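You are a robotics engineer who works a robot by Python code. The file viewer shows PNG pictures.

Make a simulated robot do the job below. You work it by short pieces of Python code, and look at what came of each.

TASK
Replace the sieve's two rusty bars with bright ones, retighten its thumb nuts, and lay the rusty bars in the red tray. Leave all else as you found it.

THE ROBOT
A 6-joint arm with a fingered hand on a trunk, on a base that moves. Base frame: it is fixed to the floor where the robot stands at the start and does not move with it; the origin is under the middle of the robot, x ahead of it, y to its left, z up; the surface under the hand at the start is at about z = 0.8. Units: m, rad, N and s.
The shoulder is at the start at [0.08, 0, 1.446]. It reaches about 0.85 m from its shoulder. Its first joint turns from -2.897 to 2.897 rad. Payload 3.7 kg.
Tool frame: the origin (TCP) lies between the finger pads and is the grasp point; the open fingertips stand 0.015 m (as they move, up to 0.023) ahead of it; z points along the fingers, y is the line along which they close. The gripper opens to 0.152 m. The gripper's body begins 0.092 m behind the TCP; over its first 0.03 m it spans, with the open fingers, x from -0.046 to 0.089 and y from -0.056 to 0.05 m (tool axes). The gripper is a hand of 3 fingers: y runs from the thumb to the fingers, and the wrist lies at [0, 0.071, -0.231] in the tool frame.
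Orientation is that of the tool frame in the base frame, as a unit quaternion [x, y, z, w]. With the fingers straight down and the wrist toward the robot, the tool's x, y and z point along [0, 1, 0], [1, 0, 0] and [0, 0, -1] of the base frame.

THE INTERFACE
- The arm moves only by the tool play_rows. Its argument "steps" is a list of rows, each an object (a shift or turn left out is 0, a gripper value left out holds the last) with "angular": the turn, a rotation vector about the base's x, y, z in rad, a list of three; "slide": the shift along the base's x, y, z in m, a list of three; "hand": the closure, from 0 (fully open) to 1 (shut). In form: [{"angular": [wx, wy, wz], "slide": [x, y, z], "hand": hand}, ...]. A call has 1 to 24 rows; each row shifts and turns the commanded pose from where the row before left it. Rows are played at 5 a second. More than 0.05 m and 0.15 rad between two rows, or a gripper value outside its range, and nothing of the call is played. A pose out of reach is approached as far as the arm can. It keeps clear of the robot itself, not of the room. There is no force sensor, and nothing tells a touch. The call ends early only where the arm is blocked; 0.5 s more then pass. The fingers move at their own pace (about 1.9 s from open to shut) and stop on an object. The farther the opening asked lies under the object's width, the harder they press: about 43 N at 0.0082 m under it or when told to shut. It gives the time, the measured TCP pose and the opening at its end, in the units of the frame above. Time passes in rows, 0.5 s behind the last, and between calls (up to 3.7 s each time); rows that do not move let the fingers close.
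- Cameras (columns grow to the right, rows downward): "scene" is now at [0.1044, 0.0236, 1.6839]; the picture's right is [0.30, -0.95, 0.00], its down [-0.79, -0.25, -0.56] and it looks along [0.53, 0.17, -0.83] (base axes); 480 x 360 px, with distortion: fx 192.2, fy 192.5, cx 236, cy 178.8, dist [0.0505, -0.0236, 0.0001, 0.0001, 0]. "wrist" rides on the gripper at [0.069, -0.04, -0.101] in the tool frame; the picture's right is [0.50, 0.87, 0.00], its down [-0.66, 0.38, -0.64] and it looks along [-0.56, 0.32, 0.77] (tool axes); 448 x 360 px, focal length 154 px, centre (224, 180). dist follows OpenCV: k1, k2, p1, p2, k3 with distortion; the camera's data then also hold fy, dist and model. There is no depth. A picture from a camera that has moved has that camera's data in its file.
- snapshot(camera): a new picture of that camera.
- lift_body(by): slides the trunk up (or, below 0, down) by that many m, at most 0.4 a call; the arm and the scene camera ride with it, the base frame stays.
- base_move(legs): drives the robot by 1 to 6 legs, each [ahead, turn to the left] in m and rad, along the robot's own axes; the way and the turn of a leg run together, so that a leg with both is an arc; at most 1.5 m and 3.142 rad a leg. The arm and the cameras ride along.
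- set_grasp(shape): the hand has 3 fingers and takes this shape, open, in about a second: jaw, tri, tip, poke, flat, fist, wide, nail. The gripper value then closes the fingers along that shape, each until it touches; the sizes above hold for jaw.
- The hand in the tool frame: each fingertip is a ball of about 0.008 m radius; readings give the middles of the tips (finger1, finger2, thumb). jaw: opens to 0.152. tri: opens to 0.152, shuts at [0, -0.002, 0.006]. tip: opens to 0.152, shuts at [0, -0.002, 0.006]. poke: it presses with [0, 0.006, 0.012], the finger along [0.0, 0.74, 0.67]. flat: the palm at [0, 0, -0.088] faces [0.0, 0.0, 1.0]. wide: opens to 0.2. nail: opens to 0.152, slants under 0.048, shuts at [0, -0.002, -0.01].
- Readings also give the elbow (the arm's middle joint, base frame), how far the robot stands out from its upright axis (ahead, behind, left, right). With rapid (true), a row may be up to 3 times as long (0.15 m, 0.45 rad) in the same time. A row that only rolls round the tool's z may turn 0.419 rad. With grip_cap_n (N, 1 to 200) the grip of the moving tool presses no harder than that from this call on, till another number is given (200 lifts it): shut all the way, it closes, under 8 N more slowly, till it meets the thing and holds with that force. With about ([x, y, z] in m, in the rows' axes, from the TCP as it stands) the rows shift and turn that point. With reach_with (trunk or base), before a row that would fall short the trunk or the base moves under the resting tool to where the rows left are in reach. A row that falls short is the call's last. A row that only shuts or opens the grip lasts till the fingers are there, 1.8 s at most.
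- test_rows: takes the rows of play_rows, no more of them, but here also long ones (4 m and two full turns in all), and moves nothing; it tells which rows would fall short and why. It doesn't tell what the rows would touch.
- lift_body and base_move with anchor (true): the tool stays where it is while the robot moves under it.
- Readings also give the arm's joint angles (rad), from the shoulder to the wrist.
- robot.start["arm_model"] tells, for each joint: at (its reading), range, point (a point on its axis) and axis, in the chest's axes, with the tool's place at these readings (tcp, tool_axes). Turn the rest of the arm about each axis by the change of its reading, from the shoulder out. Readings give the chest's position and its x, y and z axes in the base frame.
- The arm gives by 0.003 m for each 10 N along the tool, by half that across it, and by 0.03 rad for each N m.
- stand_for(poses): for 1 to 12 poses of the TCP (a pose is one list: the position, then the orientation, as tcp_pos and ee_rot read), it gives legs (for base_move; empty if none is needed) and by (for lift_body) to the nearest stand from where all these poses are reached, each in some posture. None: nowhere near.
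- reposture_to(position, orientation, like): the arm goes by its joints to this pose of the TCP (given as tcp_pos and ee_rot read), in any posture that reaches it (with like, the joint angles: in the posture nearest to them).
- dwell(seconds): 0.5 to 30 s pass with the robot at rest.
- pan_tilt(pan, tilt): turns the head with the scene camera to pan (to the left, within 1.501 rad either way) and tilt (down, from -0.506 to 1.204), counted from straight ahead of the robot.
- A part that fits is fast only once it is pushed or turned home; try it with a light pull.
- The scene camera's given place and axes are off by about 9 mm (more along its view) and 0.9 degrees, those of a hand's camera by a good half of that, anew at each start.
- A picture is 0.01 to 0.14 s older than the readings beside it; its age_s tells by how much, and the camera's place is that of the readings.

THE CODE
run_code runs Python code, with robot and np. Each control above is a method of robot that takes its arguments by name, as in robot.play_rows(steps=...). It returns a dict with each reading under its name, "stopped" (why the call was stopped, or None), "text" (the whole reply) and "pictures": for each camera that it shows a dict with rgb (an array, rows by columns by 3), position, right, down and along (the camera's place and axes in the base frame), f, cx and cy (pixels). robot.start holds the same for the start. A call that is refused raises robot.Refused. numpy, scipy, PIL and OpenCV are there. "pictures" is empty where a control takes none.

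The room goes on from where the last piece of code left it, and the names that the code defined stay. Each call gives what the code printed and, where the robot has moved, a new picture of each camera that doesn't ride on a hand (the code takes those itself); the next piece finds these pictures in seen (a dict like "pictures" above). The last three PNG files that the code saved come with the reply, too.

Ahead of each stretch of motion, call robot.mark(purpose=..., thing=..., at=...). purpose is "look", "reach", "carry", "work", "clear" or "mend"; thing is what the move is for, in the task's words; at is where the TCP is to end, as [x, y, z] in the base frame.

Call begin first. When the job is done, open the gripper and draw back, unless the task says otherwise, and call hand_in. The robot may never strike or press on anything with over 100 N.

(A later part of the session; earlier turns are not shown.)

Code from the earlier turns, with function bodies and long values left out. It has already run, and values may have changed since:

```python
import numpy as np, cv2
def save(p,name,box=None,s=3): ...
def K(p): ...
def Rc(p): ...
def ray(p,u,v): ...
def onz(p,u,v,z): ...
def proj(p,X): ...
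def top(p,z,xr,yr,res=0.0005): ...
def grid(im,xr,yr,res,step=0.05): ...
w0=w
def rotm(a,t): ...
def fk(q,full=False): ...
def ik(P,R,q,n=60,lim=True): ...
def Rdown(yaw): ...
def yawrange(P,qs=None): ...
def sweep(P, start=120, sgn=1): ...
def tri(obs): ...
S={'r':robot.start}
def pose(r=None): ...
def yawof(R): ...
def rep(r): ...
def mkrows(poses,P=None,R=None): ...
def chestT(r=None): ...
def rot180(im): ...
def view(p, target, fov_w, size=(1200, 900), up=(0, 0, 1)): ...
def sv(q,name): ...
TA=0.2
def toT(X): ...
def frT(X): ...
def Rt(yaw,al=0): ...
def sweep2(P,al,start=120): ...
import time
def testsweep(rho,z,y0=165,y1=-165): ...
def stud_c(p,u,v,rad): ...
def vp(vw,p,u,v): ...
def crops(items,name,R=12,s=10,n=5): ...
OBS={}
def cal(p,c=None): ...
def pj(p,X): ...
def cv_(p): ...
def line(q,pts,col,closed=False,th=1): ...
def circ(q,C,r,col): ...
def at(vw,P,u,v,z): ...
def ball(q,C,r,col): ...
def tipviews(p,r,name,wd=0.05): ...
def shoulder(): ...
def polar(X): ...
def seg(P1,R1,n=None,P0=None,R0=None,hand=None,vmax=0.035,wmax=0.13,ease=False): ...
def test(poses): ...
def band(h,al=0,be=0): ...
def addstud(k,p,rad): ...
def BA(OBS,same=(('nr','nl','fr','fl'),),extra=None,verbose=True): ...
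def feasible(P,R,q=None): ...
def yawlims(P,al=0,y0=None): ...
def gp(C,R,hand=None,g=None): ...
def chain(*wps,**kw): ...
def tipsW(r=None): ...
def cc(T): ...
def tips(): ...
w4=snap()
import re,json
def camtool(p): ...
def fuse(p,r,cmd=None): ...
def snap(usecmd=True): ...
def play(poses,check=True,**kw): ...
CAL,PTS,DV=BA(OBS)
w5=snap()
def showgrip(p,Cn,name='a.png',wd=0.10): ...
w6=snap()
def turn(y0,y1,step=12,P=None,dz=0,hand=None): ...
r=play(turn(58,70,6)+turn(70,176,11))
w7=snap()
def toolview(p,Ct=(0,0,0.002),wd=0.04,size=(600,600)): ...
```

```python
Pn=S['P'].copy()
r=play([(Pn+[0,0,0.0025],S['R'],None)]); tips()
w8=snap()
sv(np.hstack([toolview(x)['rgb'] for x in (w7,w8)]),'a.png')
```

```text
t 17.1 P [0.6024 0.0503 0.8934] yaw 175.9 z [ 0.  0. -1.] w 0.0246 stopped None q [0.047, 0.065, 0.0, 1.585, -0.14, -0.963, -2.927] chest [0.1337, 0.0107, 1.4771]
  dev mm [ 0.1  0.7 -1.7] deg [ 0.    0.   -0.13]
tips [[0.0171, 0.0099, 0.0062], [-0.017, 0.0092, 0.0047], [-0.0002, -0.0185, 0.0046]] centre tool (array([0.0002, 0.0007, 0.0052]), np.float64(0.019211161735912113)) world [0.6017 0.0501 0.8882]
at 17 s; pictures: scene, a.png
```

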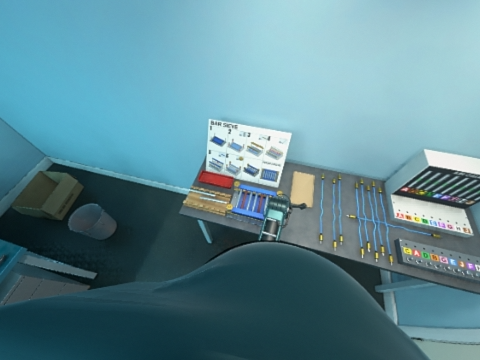

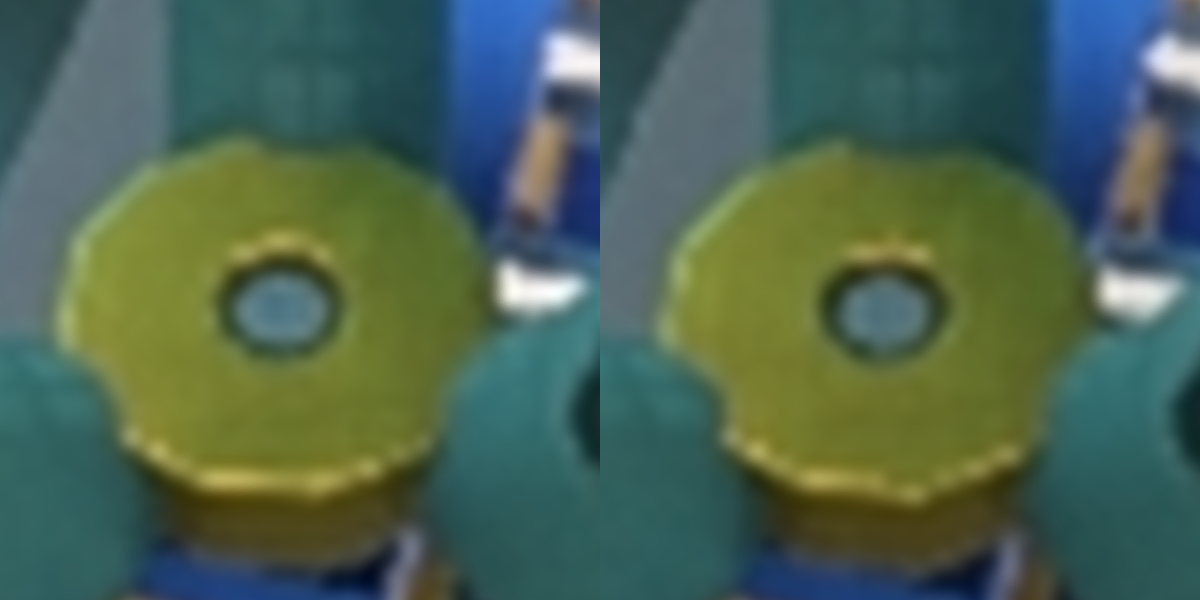

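```python
OBS['nr'].append((w5,*stud_c(w5,*pj(cal(w5),PTS['nr'])[0],6)))
OBS['fr'].append((w7,*stud_c(w7,*pj(cal(w7),PTS['fr'])[0],8)))
OBS['s1'].append((w7,287/2-.25,224/2-.25,0.4)); OBS['c1'].append((w7,484/2-.25,250/2-.25,0.7))
CAL,PTS,DV=BA(OBS)
robot.mark(purpose='work',thing='near right thumb nut (regrip for a longer stroke)',at=Pn.tolist())
r=play([(Pn+[0,0,0.001],S['R'],0.68)]+[(Pn+[0,0,0.001],S['R'],None)])
r=robot.base_move(legs=[[-0.027,0]],anchor=True); rep(r); print(r['text'])
w9=snap(False); print(w9['tool'][0],S['P'],polar(S['P']))
showgrip(w9,PTS['nr'])
```

```text
cost 15.245277223454421 n 33 cal [-0.0004  0.003  -0.0066  0.0005 -0.0019  0.0117] sd [0.0006 0.0011 0.0011 0.0025 0.0026 0.0025]
nr [0.6019 0.0494 0.8901] T [ 0.5997 -0.0712  0.8901] [0.0005 0.0004 0.0013]
nl [0.5623 0.2601 0.8901] T [0.6027 0.1432 0.8901] [0.0007 0.0007 0.0014]
fr [0.731  0.0732 0.8902] T [ 0.731  -0.0735  0.8902] [0.0006 0.0007 0.0014]
fl [0.6913 0.2842 0.8901] T [0.7339 0.1412 0.8901] [0.0009 0.001  0.0014]
s1 [0.7008 0.0677 0.8081] T [ 0.7003 -0.0729  0.8081] [0.0006 0.0006 0.0014]
c1 [0.5877 0.0326 0.8049] T [ 0.5824 -0.0848  0.8049] [0.0005 0.0004 0.0016]
rs1 [0.6169 0.3016 0.8028] T [0.6645 0.1731 0.8028] [0.001  0.0015 0.0026]
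t 18.0 P [0.6036 0.0498 0.8922] yaw 175.7 z [-0.    -0.003 -1.   ] w 0.0347 stopped None q [0.047, 0.068, 0.0, 1.581, -0.141, -0.962, -2.925] chest [0.134, 0.0111, 1.4752]
  dev mm [ 1.3  0.2 -1.4] deg [-0.16  0.01 -0.3 ]
t 19.8 P [0.6028 0.0499 0.8937] yaw 175.5 z [-0.001  0.001 -1.   ] w 0.0468 stopped None q [0.044, 0.15, 0.0, 1.478, -0.143, -0.944, -2.915] chest [0.1056, 0.0064, 1.476]
time: 19.8
tcp_pos: [0.6028, 0.0499, 0.8937]
ee_rot: [-0.679, 0.734, 0.001, 0.0]
gripper_width: 0.0468
shape: tri
fingertips: [[0.0287, 0.0153, 0.0062], [-0.0266, 0.0162, 0.0072], [0.0007, -0.033, 0.0062]]
joint angles: [0.044, 0.15, 0.0, 1.478, -0.143, -0.944, -2.915]
elbow: [0.2705, 0.0254, 1.1445]
trunk travel left (down, up): [-0.837, 0.003]
robot x, y, heading: [0.1042, 0.0087, 0.153]
stands out: [0.571, 0.268, 0.304, 0.304]
chest position: [0.1056, 0.0064, 1.476]
chest axes: [[0.9888, 0.149, 0.0005], [-0.149, 0.9888, -0.0002], [-0.0006, 0.0001, 1.0]]
head pan, tilt: [0.307, 0.979]
[0.603  0.0511 0.8935] [0.6023 0.0496 0.8936] (np.float64(0.41874512347802323), np.float64(4.289963478038876), np.float64(-0.5824379272934167))
at 20 s; pictures: scene, a.png
```

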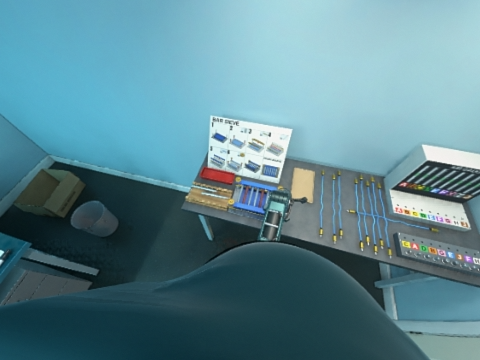

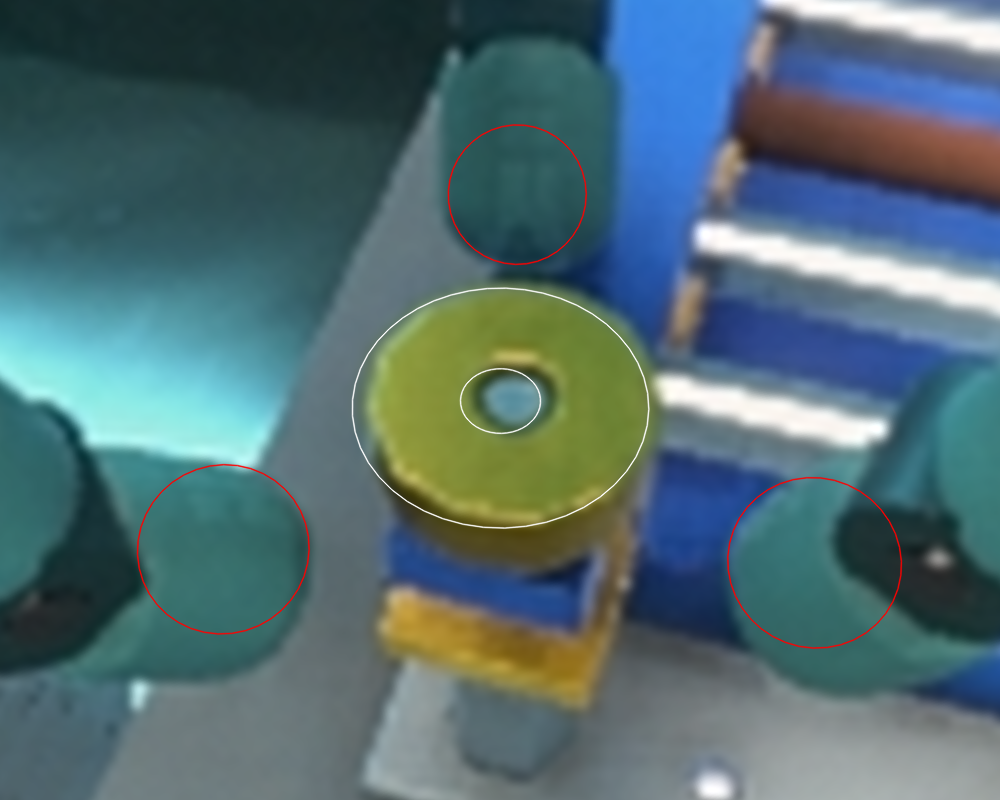

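```python
def nut_in_tool(p,zt,rad=6,guess=None):
    P,R=p['tool']; c=cal(p)
    u,v=pj(c,P+R@np.array([0,0,zt]))[0] if guess is None else pj(c,guess)[0]
    u,v=stud_c(p,u,v,rad)
    X=onz(c,u,v,(P+R@np.array([0,0,zt]))[2]); return R.T@(X-P),X-P
for x in (w5,w6,w7,w9): print(nut_in_tool(x,x['cmd'][0][2]-0.8903 if x['cmd'] else 0.0032))
print(yawlims(S['P']))
back=turn(176,-163,15)
test(back)
```

```text
(array([ 0.0007, -0.0008,  0.0023]), array([-0.001 , -0.0003, -0.0023]))
(array([0.0012, 0.    , 0.0023]), array([-0.001 ,  0.0007, -0.0023]))
(array([0.0017, 0.0003, 0.0023]), array([-0.0004, -0.0017, -0.0023]))
(array([ 0.0012, -0.0003,  0.0032]), array([ 0.0002, -0.0013, -0.0032]))
[-170, 178]
every row is in reach
fingertips at the last pose, as now bent (base frame): [[0.595, 0.018, 0.888], [0.58, 0.071, 0.887], [0.634, 0.059, 0.888]]
at 20 s; pictures: scene
```

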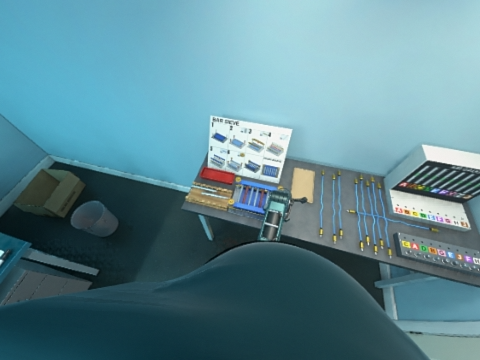

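```python
def grip(h,**kw): return play([(S['P'],S['R'],h)],check=False,**kw)
robot.mark(purpose='work',thing='near right thumb nut (unscrew)',at=S['P'].tolist())
play(back); tips()
w10=snap()
grip(1.0); tips()
w11=snap()
play(turn(-163,176,15,dz=0.002)); tips()
w12=snap()
sv(np.hstack([toolview(x,wd=0.05)['rgb'] for x in (w10,w11,w12)]),'a.png')
```

```text
t 24.9 P [0.6032 0.0499 0.8942] yaw -163.3 z [-0.     0.003 -1.   ] w 0.0493 stopped None q [0.119, 0.154, 0.0, 1.475, 0.206, -0.956, 2.824] chest [0.1055, 0.0062, 1.476]
  dev mm [0.9 0.3 0.6] deg [ 0.16  0.02 -0.26]
tips [[0.0287, 0.0153, 0.0062], [-0.0278, 0.0162, 0.0059], [0.0007, -0.033, 0.0062]] centre tool (array([ 0.0002, -0.0004,  0.0061]), np.float64(0.032564330670367264)) world [0.6037 0.0499 0.8881]
t 26.6 P [0.603  0.0494 0.8932] yaw -163.3 z [-0.002  0.004 -1.   ] w 0.0238 stopped None q [0.119, 0.154, 0.0, 1.473, 0.208, -0.956, 2.822] chest [0.1067, 0.0061, 1.4757]
  dev mm [ 0.7 -0.2 -0.4] deg [ 0.23  0.12 -0.26]
tips [[0.0167, 0.0094, 0.0058], [-0.0171, 0.0097, 0.0055], [0.0002, -0.0177, 0.0048]] centre tool (array([-0.0003,  0.0012,  0.0054]), np.float64(0.018867900856898764)) world [0.6018 0.0494 0.8878]
t 31.7 P [0.6043 0.0488 0.8943] yaw 176.0 z [-0.006 -0.003 -1.   ] w 0.0247 stopped None q [0.042, 0.154, 0.0, 1.478, -0.143, -0.953, -2.922] chest [0.1066, 0.0055, 1.4763]
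  dev mm [ 2.  -0.8 -1.3] deg [-0.15  0.33  0.03]
tips [[0.0182, 0.0097, 0.0049], [-0.0151, 0.0093, 0.0054], [-0.0004, -0.0172, 0.0039]] centre tool (array([0.0016, 0.0013, 0.0047]), np.float64(0.0185770861681832)) world [0.6029 0.0472 0.8896]
at 32 s; pictures: scene, a.png
```

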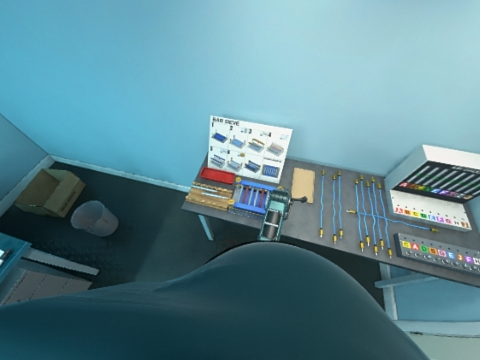

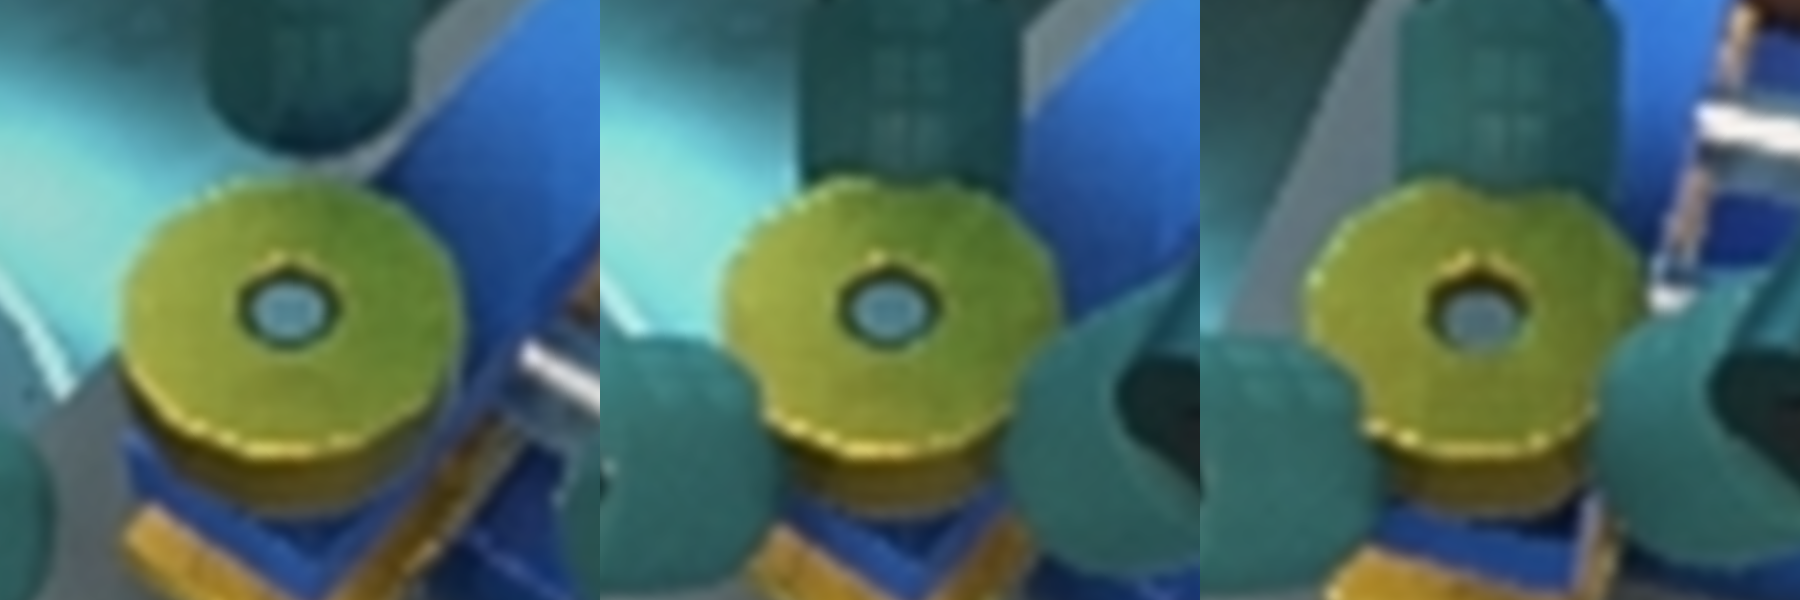

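```python
Pn=S['P'].copy()
r=play([(Pn+[0,0,0.002],S['R'],None)],check=False); tips()
w13=snap()
sv(np.hstack([toolview(x,wd=0.05)['rgb'] for x in (w12,w13)]),'a.png')
```

```text
t 32.4 P [0.6042 0.0488 0.8945] yaw 176.0 z [-0.006 -0.003 -1.   ] w 0.0247 stopped None q [0.042, 0.152, 0.0, 1.484, -0.141, -0.955, -2.923] chest [0.1084, 0.0056, 1.4748]
  dev mm [ 1.9 -0.8 -3.1] deg [-0.15  0.33  0.03]
tips [[0.0182, 0.0097, 0.0049], [-0.0151, 0.0093, 0.0054], [-0.0004, -0.0172, 0.0039]] centre tool (array([0.0016, 0.0013, 0.0047]), np.float64(0.0185770861681832)) world [0.6028 0.0472 0.8898]
at 32 s; pictures: scene, a.png
```

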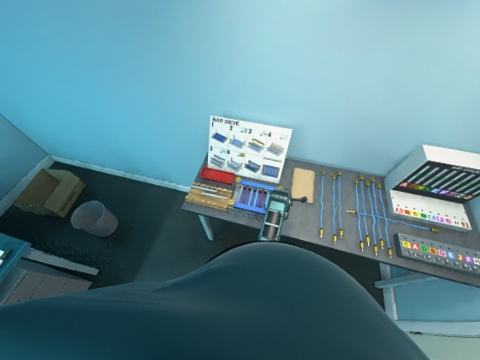

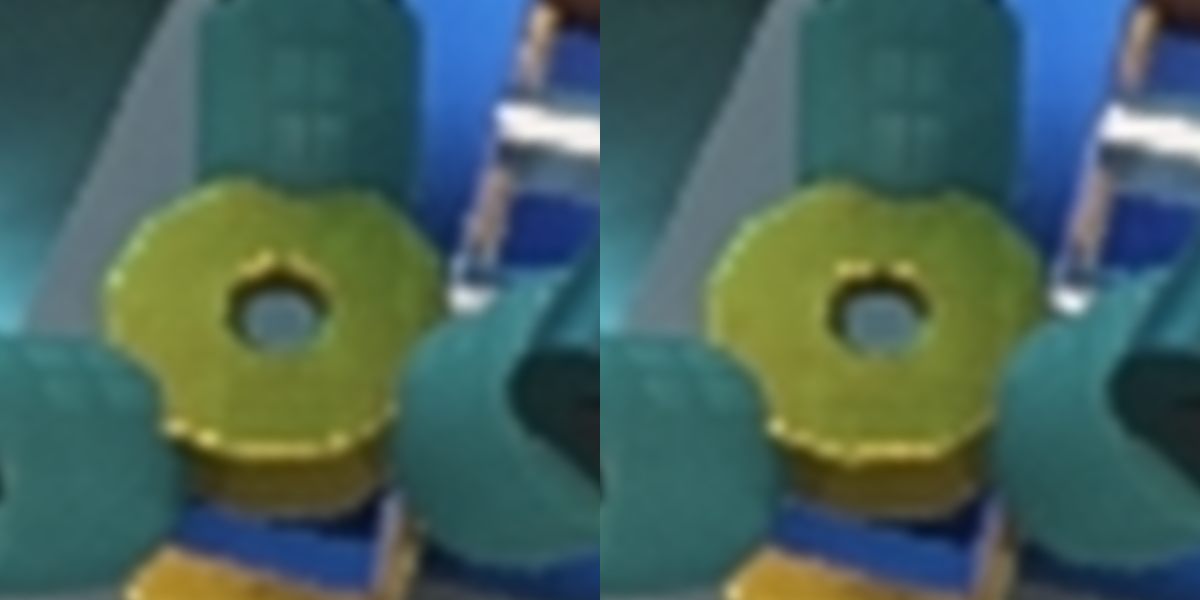

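```python
def stroke_off(Pb,y_hi,y_lo,dz=0.003,step=15):
    # from y_hi, closed: open, swing back, close, turn ccw
    P1=S['P'].copy()
    path=[(P1,S['R'],0.68)]
    bk=turn(y_hi,y_lo,step,P=np.array(Pb))
    play(path+bk)
    n=int(np.ceil((y_hi-y_lo)/step))
    fw=[(np.array(Pb)+[0,0,0.0011*i/n+(dz-0.0011)*max(0,(i-n+4)/4)],Rt(y_lo+(y_hi-y_lo)*i/n),None) for i in range(1,n+1)]
    play([(S['P'],S['R'],1.0)]+fw); tips()
    return snap()
Pb=np.array([0.6021,0.0494,0.8936])
w14=stroke_off(Pb,176,-163,dz=0.0035)
sv(np.hstack([toolview(x,wd=0.05)['rgb'] for x in (w13,w14)]),'a.png')
```

```text
Traceback (most recent call last):
  File "code35", line 13, in <module>
    w14=stroke_off(Pb,176,-163,dz=0.0035)
  File "code35", line 7, in stroke_off
    play(path+bk)
    ~~~~^^^^^^^^^
  File "code26", line 28, in play
    r=robot.play_rows(steps=rows,**kw)
Refused: row 2 steps farther than a row can; nothing moved
at 32 s; pictures: scene
```

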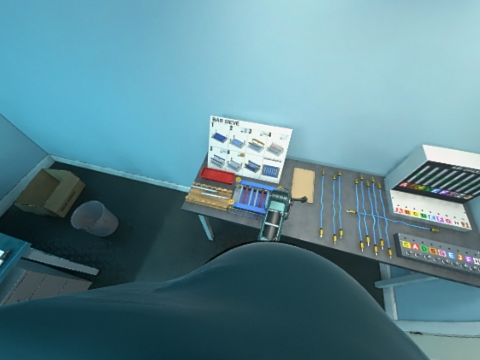

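```python
def stroke_off(Pb,y_hi,y_lo,dz=0.0035,first=False):
    Pb=np.array(Pb); P1=S['P'].copy()
    if not first:
        Pm=P1-[0,0,0.002]
        play([(Pm,S['R'],None),(Pm,S['R'],0.68),(Pb,Rt(y_hi-8),None)]+turn(y_hi-8,y_lo,16,P=Pb))
    fw=turn(y_lo,y_hi-16,16,P=Pb,dz=0.0011*(y_hi-y_lo)/340)
    fw+=turn(y_hi-16,y_hi,8,P=fw[-1][0],dz=dz-0.0011)
    play([(S['P'],S['R'],1.0)]+fw); tips()
    return snap()
w14=stroke_off(Pb,176,-163)
sv(np.hstack([toolview(x,wd=0.05)['rgb'] for x in (w13,w14)]),'a.png')
```

```text
t 39.2 P [0.6004 0.0507 0.8934] yaw -163.3 z [ 0.001  0.004 -1.   ] w 0.0477 stopped None q [0.119, 0.147, 0.0, 1.484, 0.211, -0.958, 2.819] chest [0.1067, 0.0057, 1.4762]
  dev mm [-1.7  1.3 -0.2] deg [ 0.25 -0.04 -0.33]
t 45.6 P [0.6032 0.048  0.8953] yaw 175.5 z [ 0.007  0.001 -1.   ] w 0.0262 stopped None q [0.044, 0.143, 0.0, 1.492, -0.145, -0.948, -2.916] chest [0.1079, 0.0055, 1.4751]
  dev mm [ 1.1 -1.4 -1.8] deg [ 0.07 -0.41 -0.46]
tips [[0.0169, 0.0096, 0.0052], [-0.0165, 0.0103, 0.0045], [0.0003, -0.0177, 0.0051]] centre tool (array([0.    , 0.0012, 0.0049]), np.float64(0.018871725013766424)) world [0.6021 0.0481 0.8904]
at 46 s; pictures: scene, a.png
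```

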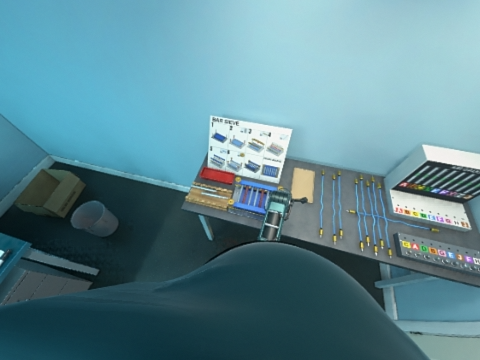

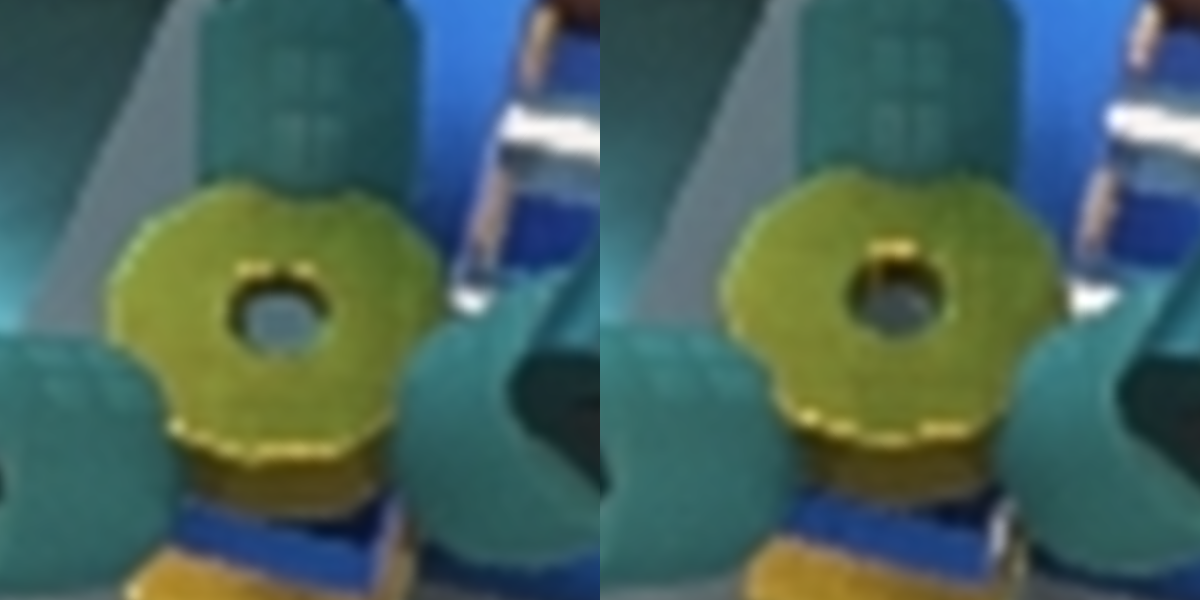

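```python
t0=time.time()
Pb=np.array([0.6021,0.0494,0.8942])
w15=stroke_off(Pb,176,-163)
sv(np.hstack([toolview(x,wd=0.05)['rgb'] for x in (w14,w15)]),'a.png')
print(time.time()-t0)
```

```text
t 51.6 P [0.6016 0.0515 0.8948] yaw -163.4 z [ 0.002  0.003 -1.   ] w 0.0494 stopped None q [0.117, 0.147, 0.0, 1.487, 0.202, -0.956, 2.827] chest [0.1071, 0.0067, 1.4768]
  dev mm [-0.5  2.1  0.6] deg [ 0.18 -0.14 -0.42]
t 57.9 P [0.6029 0.0509 0.8953] yaw 175.5 z [-0.007  0.002 -1.   ] w 0.0248 stopped None q [0.042, 0.152, 0.0, 1.492, -0.143, -0.965, -2.915] chest [0.1081, 0.0057, 1.4762]
  dev mm [ 0.8  1.5 -2.4] deg [ 0.1   0.4  -0.46]
tips [[0.0167, 0.01, 0.0062], [-0.0159, 0.0079, 0.0046], [0.0005, -0.0173, 0.0057]] centre tool (array([0.0009, 0.0009, 0.0055]), np.float64(0.018213342197378503)) world [0.6019 0.0501 0.8898]
11.65456223487854
at 58 s; pictures: scene, a.png
```

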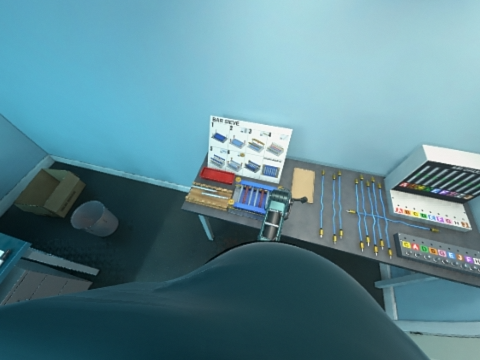

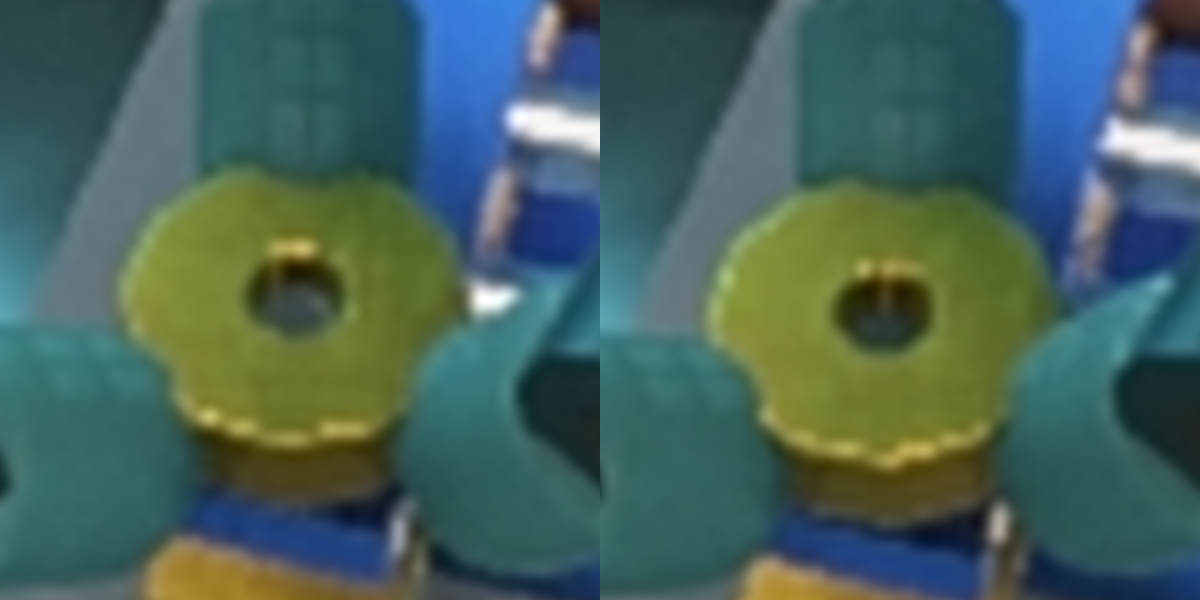

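```python
def hole_c(p,guess,rad=6):
    return stud_c(p,*guess,rad)
ims=[]
for x in (w7,w9,w13,w14,w15):
    im=x['rgb'].astype(float)
    # screw on base plate and far nut as references
    u,v=stud_c(x,*pj(cal(x),PTS['fr'])[0],8)
    h=stud_c(x,226,170,6)
    print(h,(u,v))
    ims.append(cv2.resize(x['rgb'][125:195,200:255],None,fx=7,fy=7,interpolation=cv2.INTER_CUBIC)[::-1,::-1])
sv(np.hstack(ims),'a.png')
save(w15,'b.png',None,2)
```

```text
(np.float64(225.88), np.float64(169.72)) (np.float64(55.8), np.float64(134.07))
(np.float64(225.01), np.float64(169.24)) (np.float64(56.78), np.float64(134.74))
(np.float64(226.43), np.float64(169.32)) (np.float64(58.86), np.float64(133.98))
(np.float64(224.81), np.float64(170.71)) (np.float64(59.64), np.float64(135.55))
(np.float64(226.09), np.float64(169.02)) (np.float64(59.15), np.float64(133.71))
at 58 s; pictures: a.png, b.png
```

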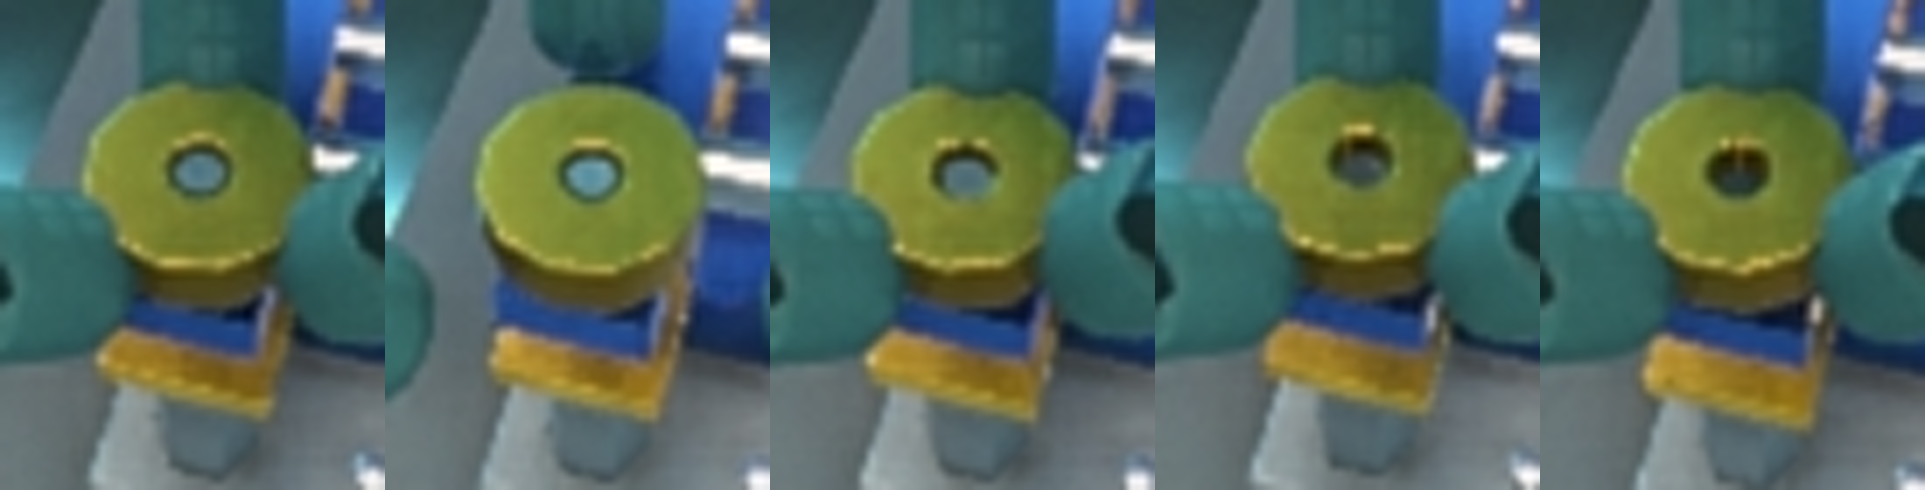

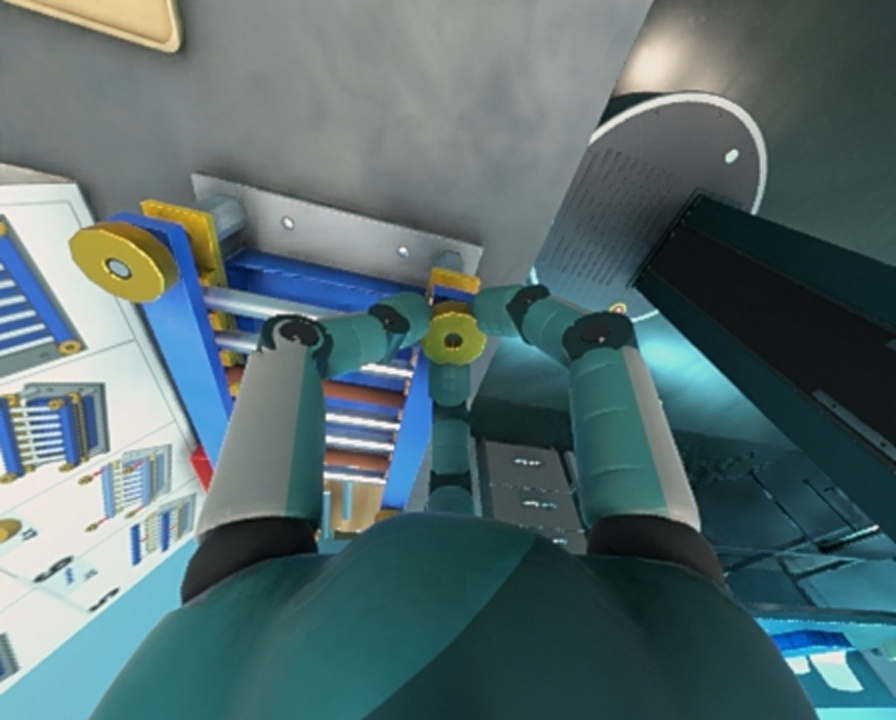

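```python
Pb=np.array([0.6021,0.0494,0.8946])
w16=stroke_off(Pb,176,-163)
sv(np.hstack([toolview(x,wd=0.05)['rgb'] for x in (w15,w16)]),'a.png')
sv(view(cal(w16),PTS['fr']+[0,0.01,-0.03],0.1),'b.png')
```

```text
t 64.2 P [0.6028 0.0477 0.8964] yaw -163.3 z [ 0.004  0.005 -1.   ] w 0.0478 stopped None q [0.122, 0.147, 0.0, 1.494, 0.209, -0.965, 2.82] chest [0.106, 0.0064, 1.4763]
  dev mm [ 0.7 -1.7  1.8] deg [ 0.28 -0.2  -0.26]
t 70.7 P [0.6033 0.0475 0.8984] yaw 175.7 z [-0.001 -0.001 -1.   ] w 0.0234 stopped None q [0.045, 0.145, 0.0, 1.506, -0.141, -0.963, -2.923] chest [0.1085, 0.006, 1.4772]
  dev mm [ 1.2 -1.9  0.3] deg [-0.08  0.08 -0.3 ]
tips [[0.0164, 0.0084, 0.0041], [-0.0173, 0.0101, 0.0057], [-0.0001, -0.0169, 0.0055]] centre tool (array([-0.0008,  0.0016,  0.0051]), np.float64(0.018524645288227417)) world [0.6018 0.0484 0.8933]
at 71 s; pictures: scene, a.png, b.png
```

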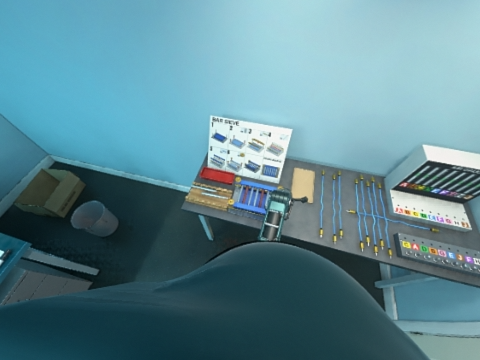

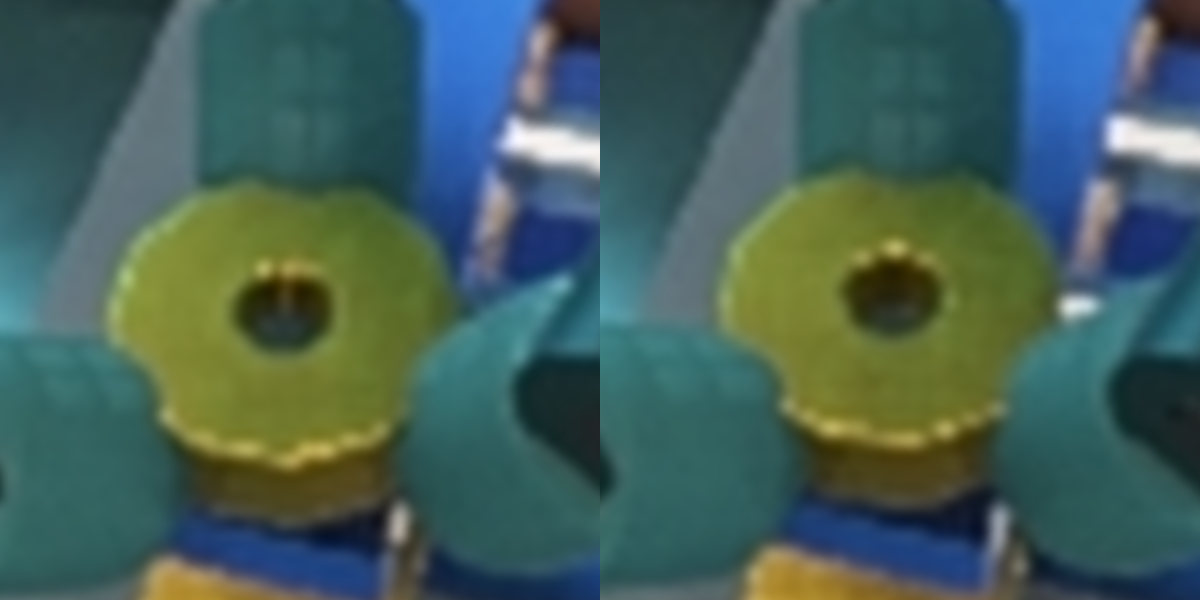

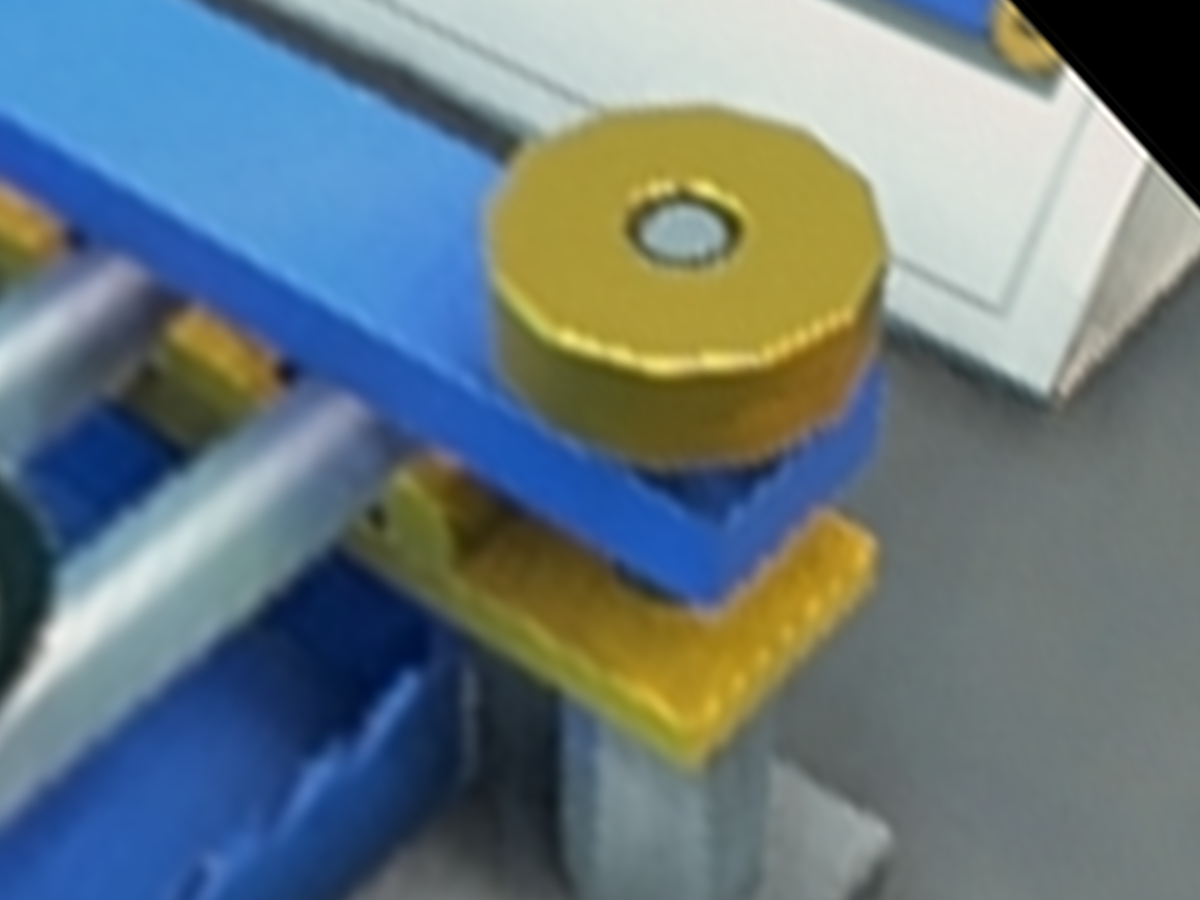

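```python
r=play([(S['P']+[0,0,0.003],S['R'],None)],check=False); tips()
w17=snap()
sv(np.hstack([toolview(x,wd=0.07)['rgb'] for x in (w16,w17)]),'a.png')
```

```text
t 71.4 P [0.6032 0.0475 0.8988] yaw 175.9 z [-0.006 -0.003 -1.   ] w 0.0233 stopped None q [0.045, 0.143, 0.0, 1.51, -0.138, -0.969, -2.929] chest [0.1106, 0.0057, 1.4766]
  dev mm [ 1.1 -1.9 -2.3] deg [-0.15  0.33 -0.13]
tips [[0.0164, 0.0084, 0.0041], [-0.0173, 0.0101, 0.0057], [-0.0001, -0.0169, 0.0055]] centre tool (array([-0.0008,  0.0016,  0.0051]), np.float64(0.018524645288227417)) world [0.6016 0.0484 0.8937]
at 71 s; pictures: scene, a.png
```

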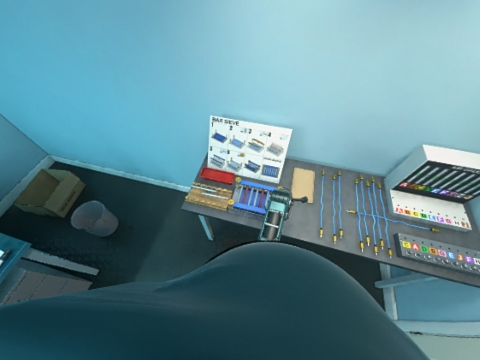

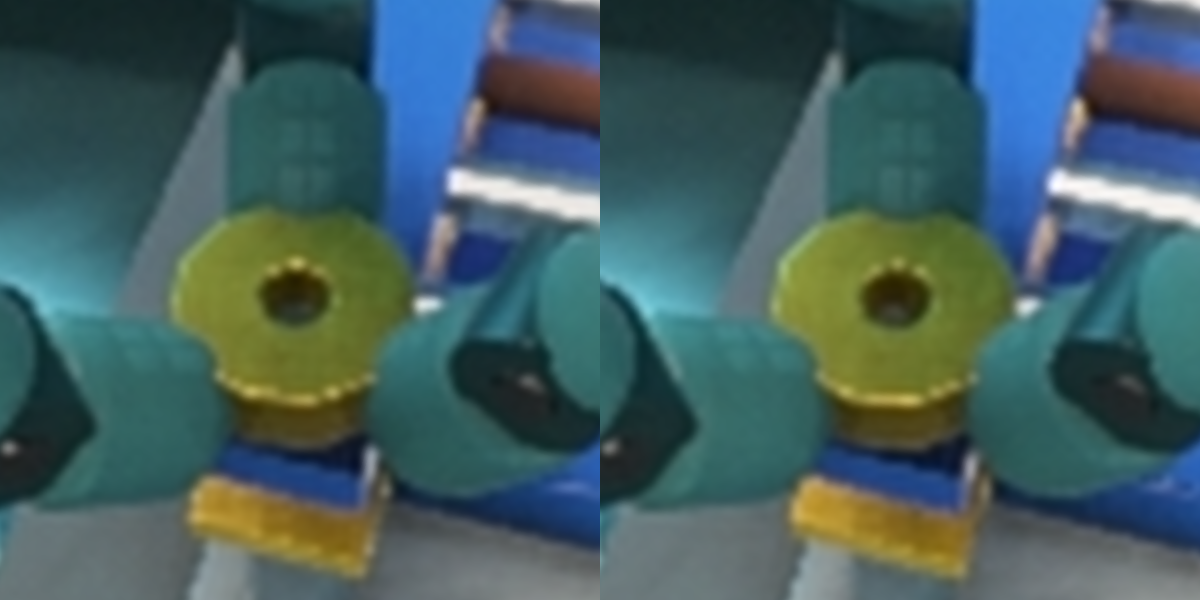

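```python
def stroke_off(Pb,y_hi,y_lo,pull=0.0025,first=False,relief=0.002,step=17):
    Pb=np.array(Pb); P1=S['P'].copy()
    if not first:
        Pm=P1-[0,0,relief]
        play(([(Pm,S['R'],None)] if relief else [])+[(Pm,S['R'],0.68),(Pb,Rt(y_hi-8),None)]+turn(y_hi-8,y_lo,19,P=Pb))
    r1=play([(S['P'],S['R'],1.0)]+turn(y_lo,y_hi,step,P=Pb,dz=0.001*(y_hi-y_lo)/360))
    if pull:
        r2=play([(S['P']+[0,0,pull],S['R'],None)],check=False)
        got=r2['tcp_pos'][2]-r1['tcp_pos'][2]; print('PULL followed',round(got,4))
        return got
turns=118+339*4
hist=[w17]
for i in range(2):
    Pb=np.array([0.6021,0.0492,0.8915+turns/360*0.001])
    print(Pb,yawlims(Pb+[0,0,0.001]))
    got=stroke_off(Pb,176,-163,relief=0.005 if i==0 else 0.002); turns+=339
    hist.append(snap())
    if got>0.0013: break
print(turns/360)
sv(np.hstack([toolview(x,wd=0.06)['rgb'] for x in hist]),'a.png')
```

```text
[0.6021 0.0492 0.8956] [-170, 178]
t 77.1 P [0.6013 0.049  0.8986] yaw -163.3 z [ 0.002  0.006 -1.   ] w 0.0485 stopped None q [0.124, 0.15, 0.0, 1.501, 0.209, -0.979, 2.824] chest [0.1056, 0.0056, 1.4764]
  dev mm [-0.8 -0.2  3. ] deg [ 0.34 -0.11 -0.33]
t 82.6 P [0.601  0.0492 0.8996] yaw 175.9 z [ 0.002  0.004 -1.   ] w 0.0255 stopped None q [0.045, 0.148, 0.0, 1.499, -0.134, -0.962, -2.929] chest [0.1055, 0.0061, 1.4765]
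  dev mm [-1.1  0.   3.1] deg [ 0.24 -0.09 -0.05]
t 84.1 P [0.6031 0.0491 0.9014] yaw 175.7 z [ 0.     0.003 -1.   ] w 0.0254 stopped None q [0.047, 0.147, 0.0, 1.511, -0.133, -0.972, -2.929] chest [0.1072, 0.0057, 1.4761]
  dev mm [ 1.  -0.1  2.4] deg [ 0.16 -0.01 -0.3 ]
PULL followed 0.0018
5.036111111111111
at 84 s; pictures: scene, a.png
```

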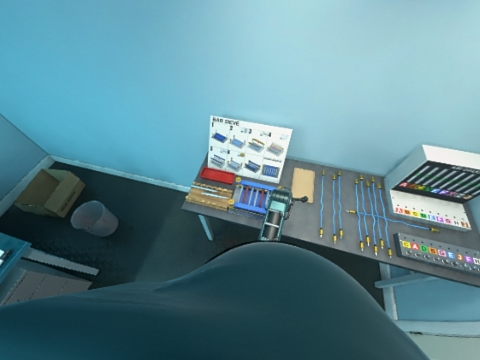

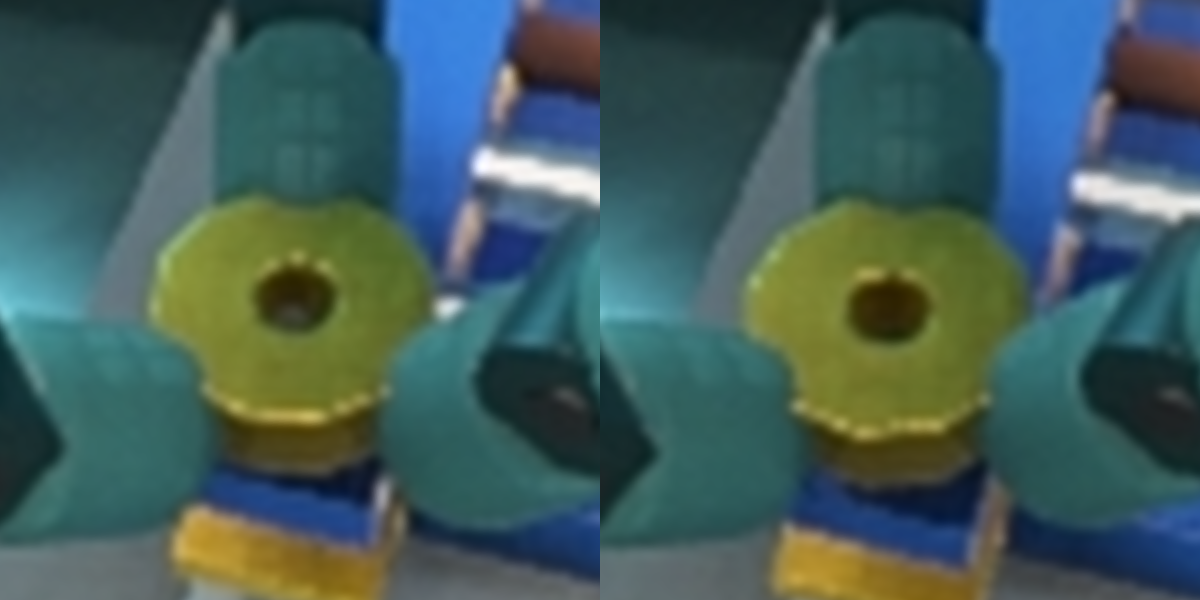

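```python
def getcmd():
    t=robot.test_rows(steps=[{'slide':[0,0,0]}])['text']
    T=np.array(json.loads(re.search(r'base frame\): (\[\[.*\]\])',t).group(1)))
    return (T-np.array(S['r']['fingertips'])@S['R'].T).mean(0)
print(getcmd(),S['P'],pose()[0],camtool({'position':hist[-1]['given'][0],'right':hist[-1]['given'][1][:,0],'down':hist[-1]['given'][1][:,1],'along':hist[-1]['given'][1][:,2]})[0])
c,Rch=chestT(); print(Rch@fk(np.array(S['r']['joint angles']))[0]+c)
for x in (w7,w9,w13,w14,w15,w16,w17,hist[-1]): print(stud_c(x,58,134,8), x['given'][0])
xr=(0.5,1.0);yr=(-0.35,0.1)
def topT(p,z,ur,vr,res=0.0005,step=0.05):
    q=dict(p); Rz=rotm([0,0,1],-TA)
    for k in('position','right','down','along'): q[k]=Rz@np.array(p[k])
    return grid(top(q,z,ur,vr,res),ur,vr,res,step)
sv(topT(cal(w4),0.80,(0.5,1.0),(-0.42,0.0)),'a.png')
```

```text
[0.6025 0.0491 0.9009] [0.6021 0.0492 0.899 ] [0.6031 0.0491 0.9014] [0.6029 0.0513 0.9014]
[0.6033 0.0491 0.901 ]
(np.float64(55.8), np.float64(134.07)) [ 0.6385 -0.0196  0.9943]
(np.float64(56.78), np.float64(134.74)) [ 0.6381 -0.0201  0.994 ]
(np.float64(58.86), np.float64(133.98)) [ 0.6403 -0.0202  0.9966]
(np.float64(59.64), np.float64(135.55)) [ 0.6377 -0.0219  0.996 ]
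(np.float64(59.15), np.float64(133.71)) [ 0.6391 -0.0211  0.9975]
(np.float64(62.82), np.float64(134.37)) [ 0.6381 -0.0224  0.9992]
(np.float64(62.64), np.float64(133.76)) [ 0.6392 -0.0217  0.9996]
(np.float64(65.25), np.float64(131.0)) [ 0.6376 -0.0214  1.002 ]
at 84 s; pictures: scene, a.png
```

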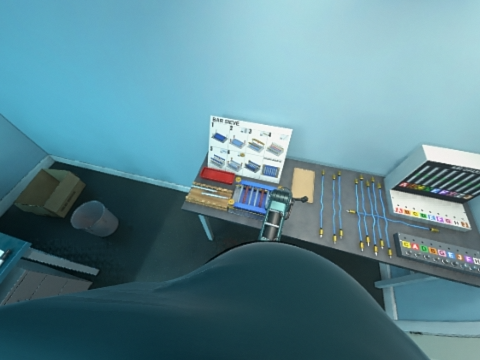

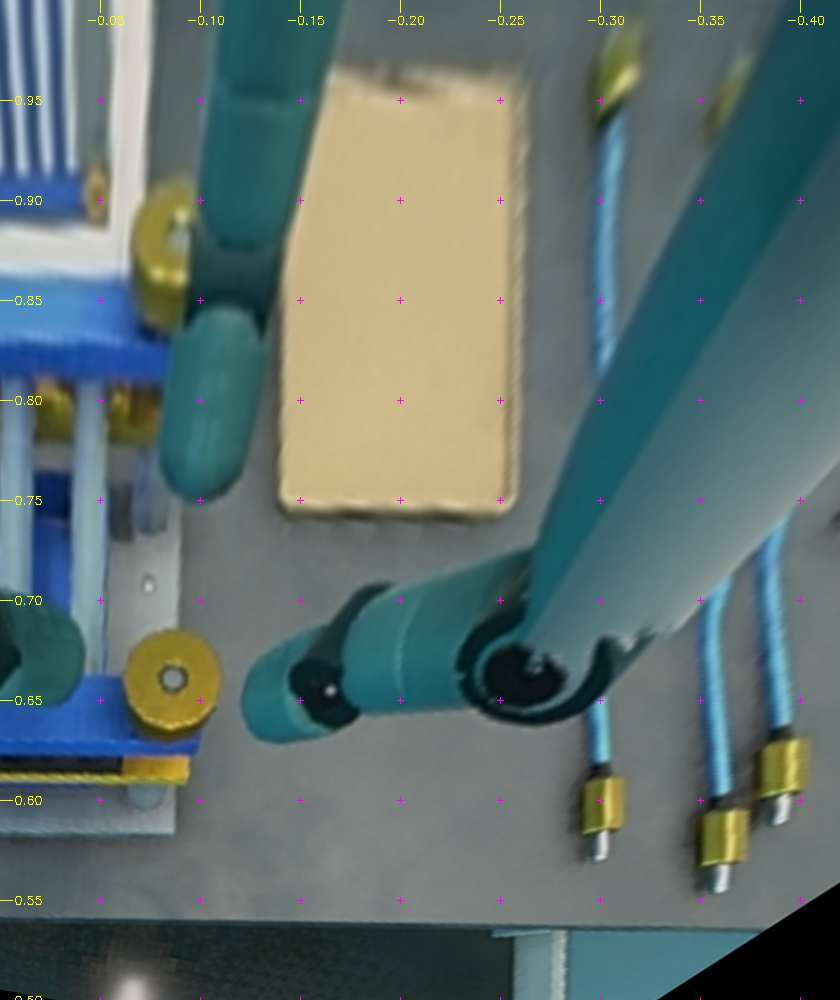

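```python
def in_tool_plane(p,u,v,x=0.0):
    P,R=p['tool']; c=cal(p); o=R.T@(c['position']-P); d=R.T@ray(c,u,v); return o+d*(x-o[0])/d[0]
def sideview(p,x=0.0):
    # thumb's plane, rectified: columns y, rows z (tool)
    P,R=p['tool']; c=cal(p); res=0.0002
    ys=np.arange(-0.11,0.01,res); zs=np.arange(-0.08,0.04,res); Y,Z=np.meshgrid(ys,zs)
    X=P+np.stack([np.full(Y.size,x),Y.ravel(),Z.ravel()],1)@R.T
    uv=pj(c,X).astype(np.float32)
    im=cv2.remap(np.ascontiguousarray(p['rgb']),uv[:,0].reshape(Y.shape),uv[:,1].reshape(Y.shape),cv2.INTER_CUBIC)
    for y in np.arange(-0.10,0.01,0.01):
        for z in np.arange(-0.07,0.04,0.01):
            cv2.drawMarker(im,(int((y+0.11)/res),int((z+0.08)/res)),(255,0,255) if abs(y)>1e-6 and abs(z)>1e-6 else (255,255,0),cv2.MARKER_CROSS,7,1)
    t=p['tips'][2]; cv2.circle(im,(int((t[1]+0.11)/res),int((t[2]+0.08)/res)),40,(255,0,0),1)
    return im
sv(np.hstack([sideview(w0,0.010),sideview(w5,0.010),sideview(w6,0.010)]),'a.png')
```

```text
at 84 s; pictures: a.png
```

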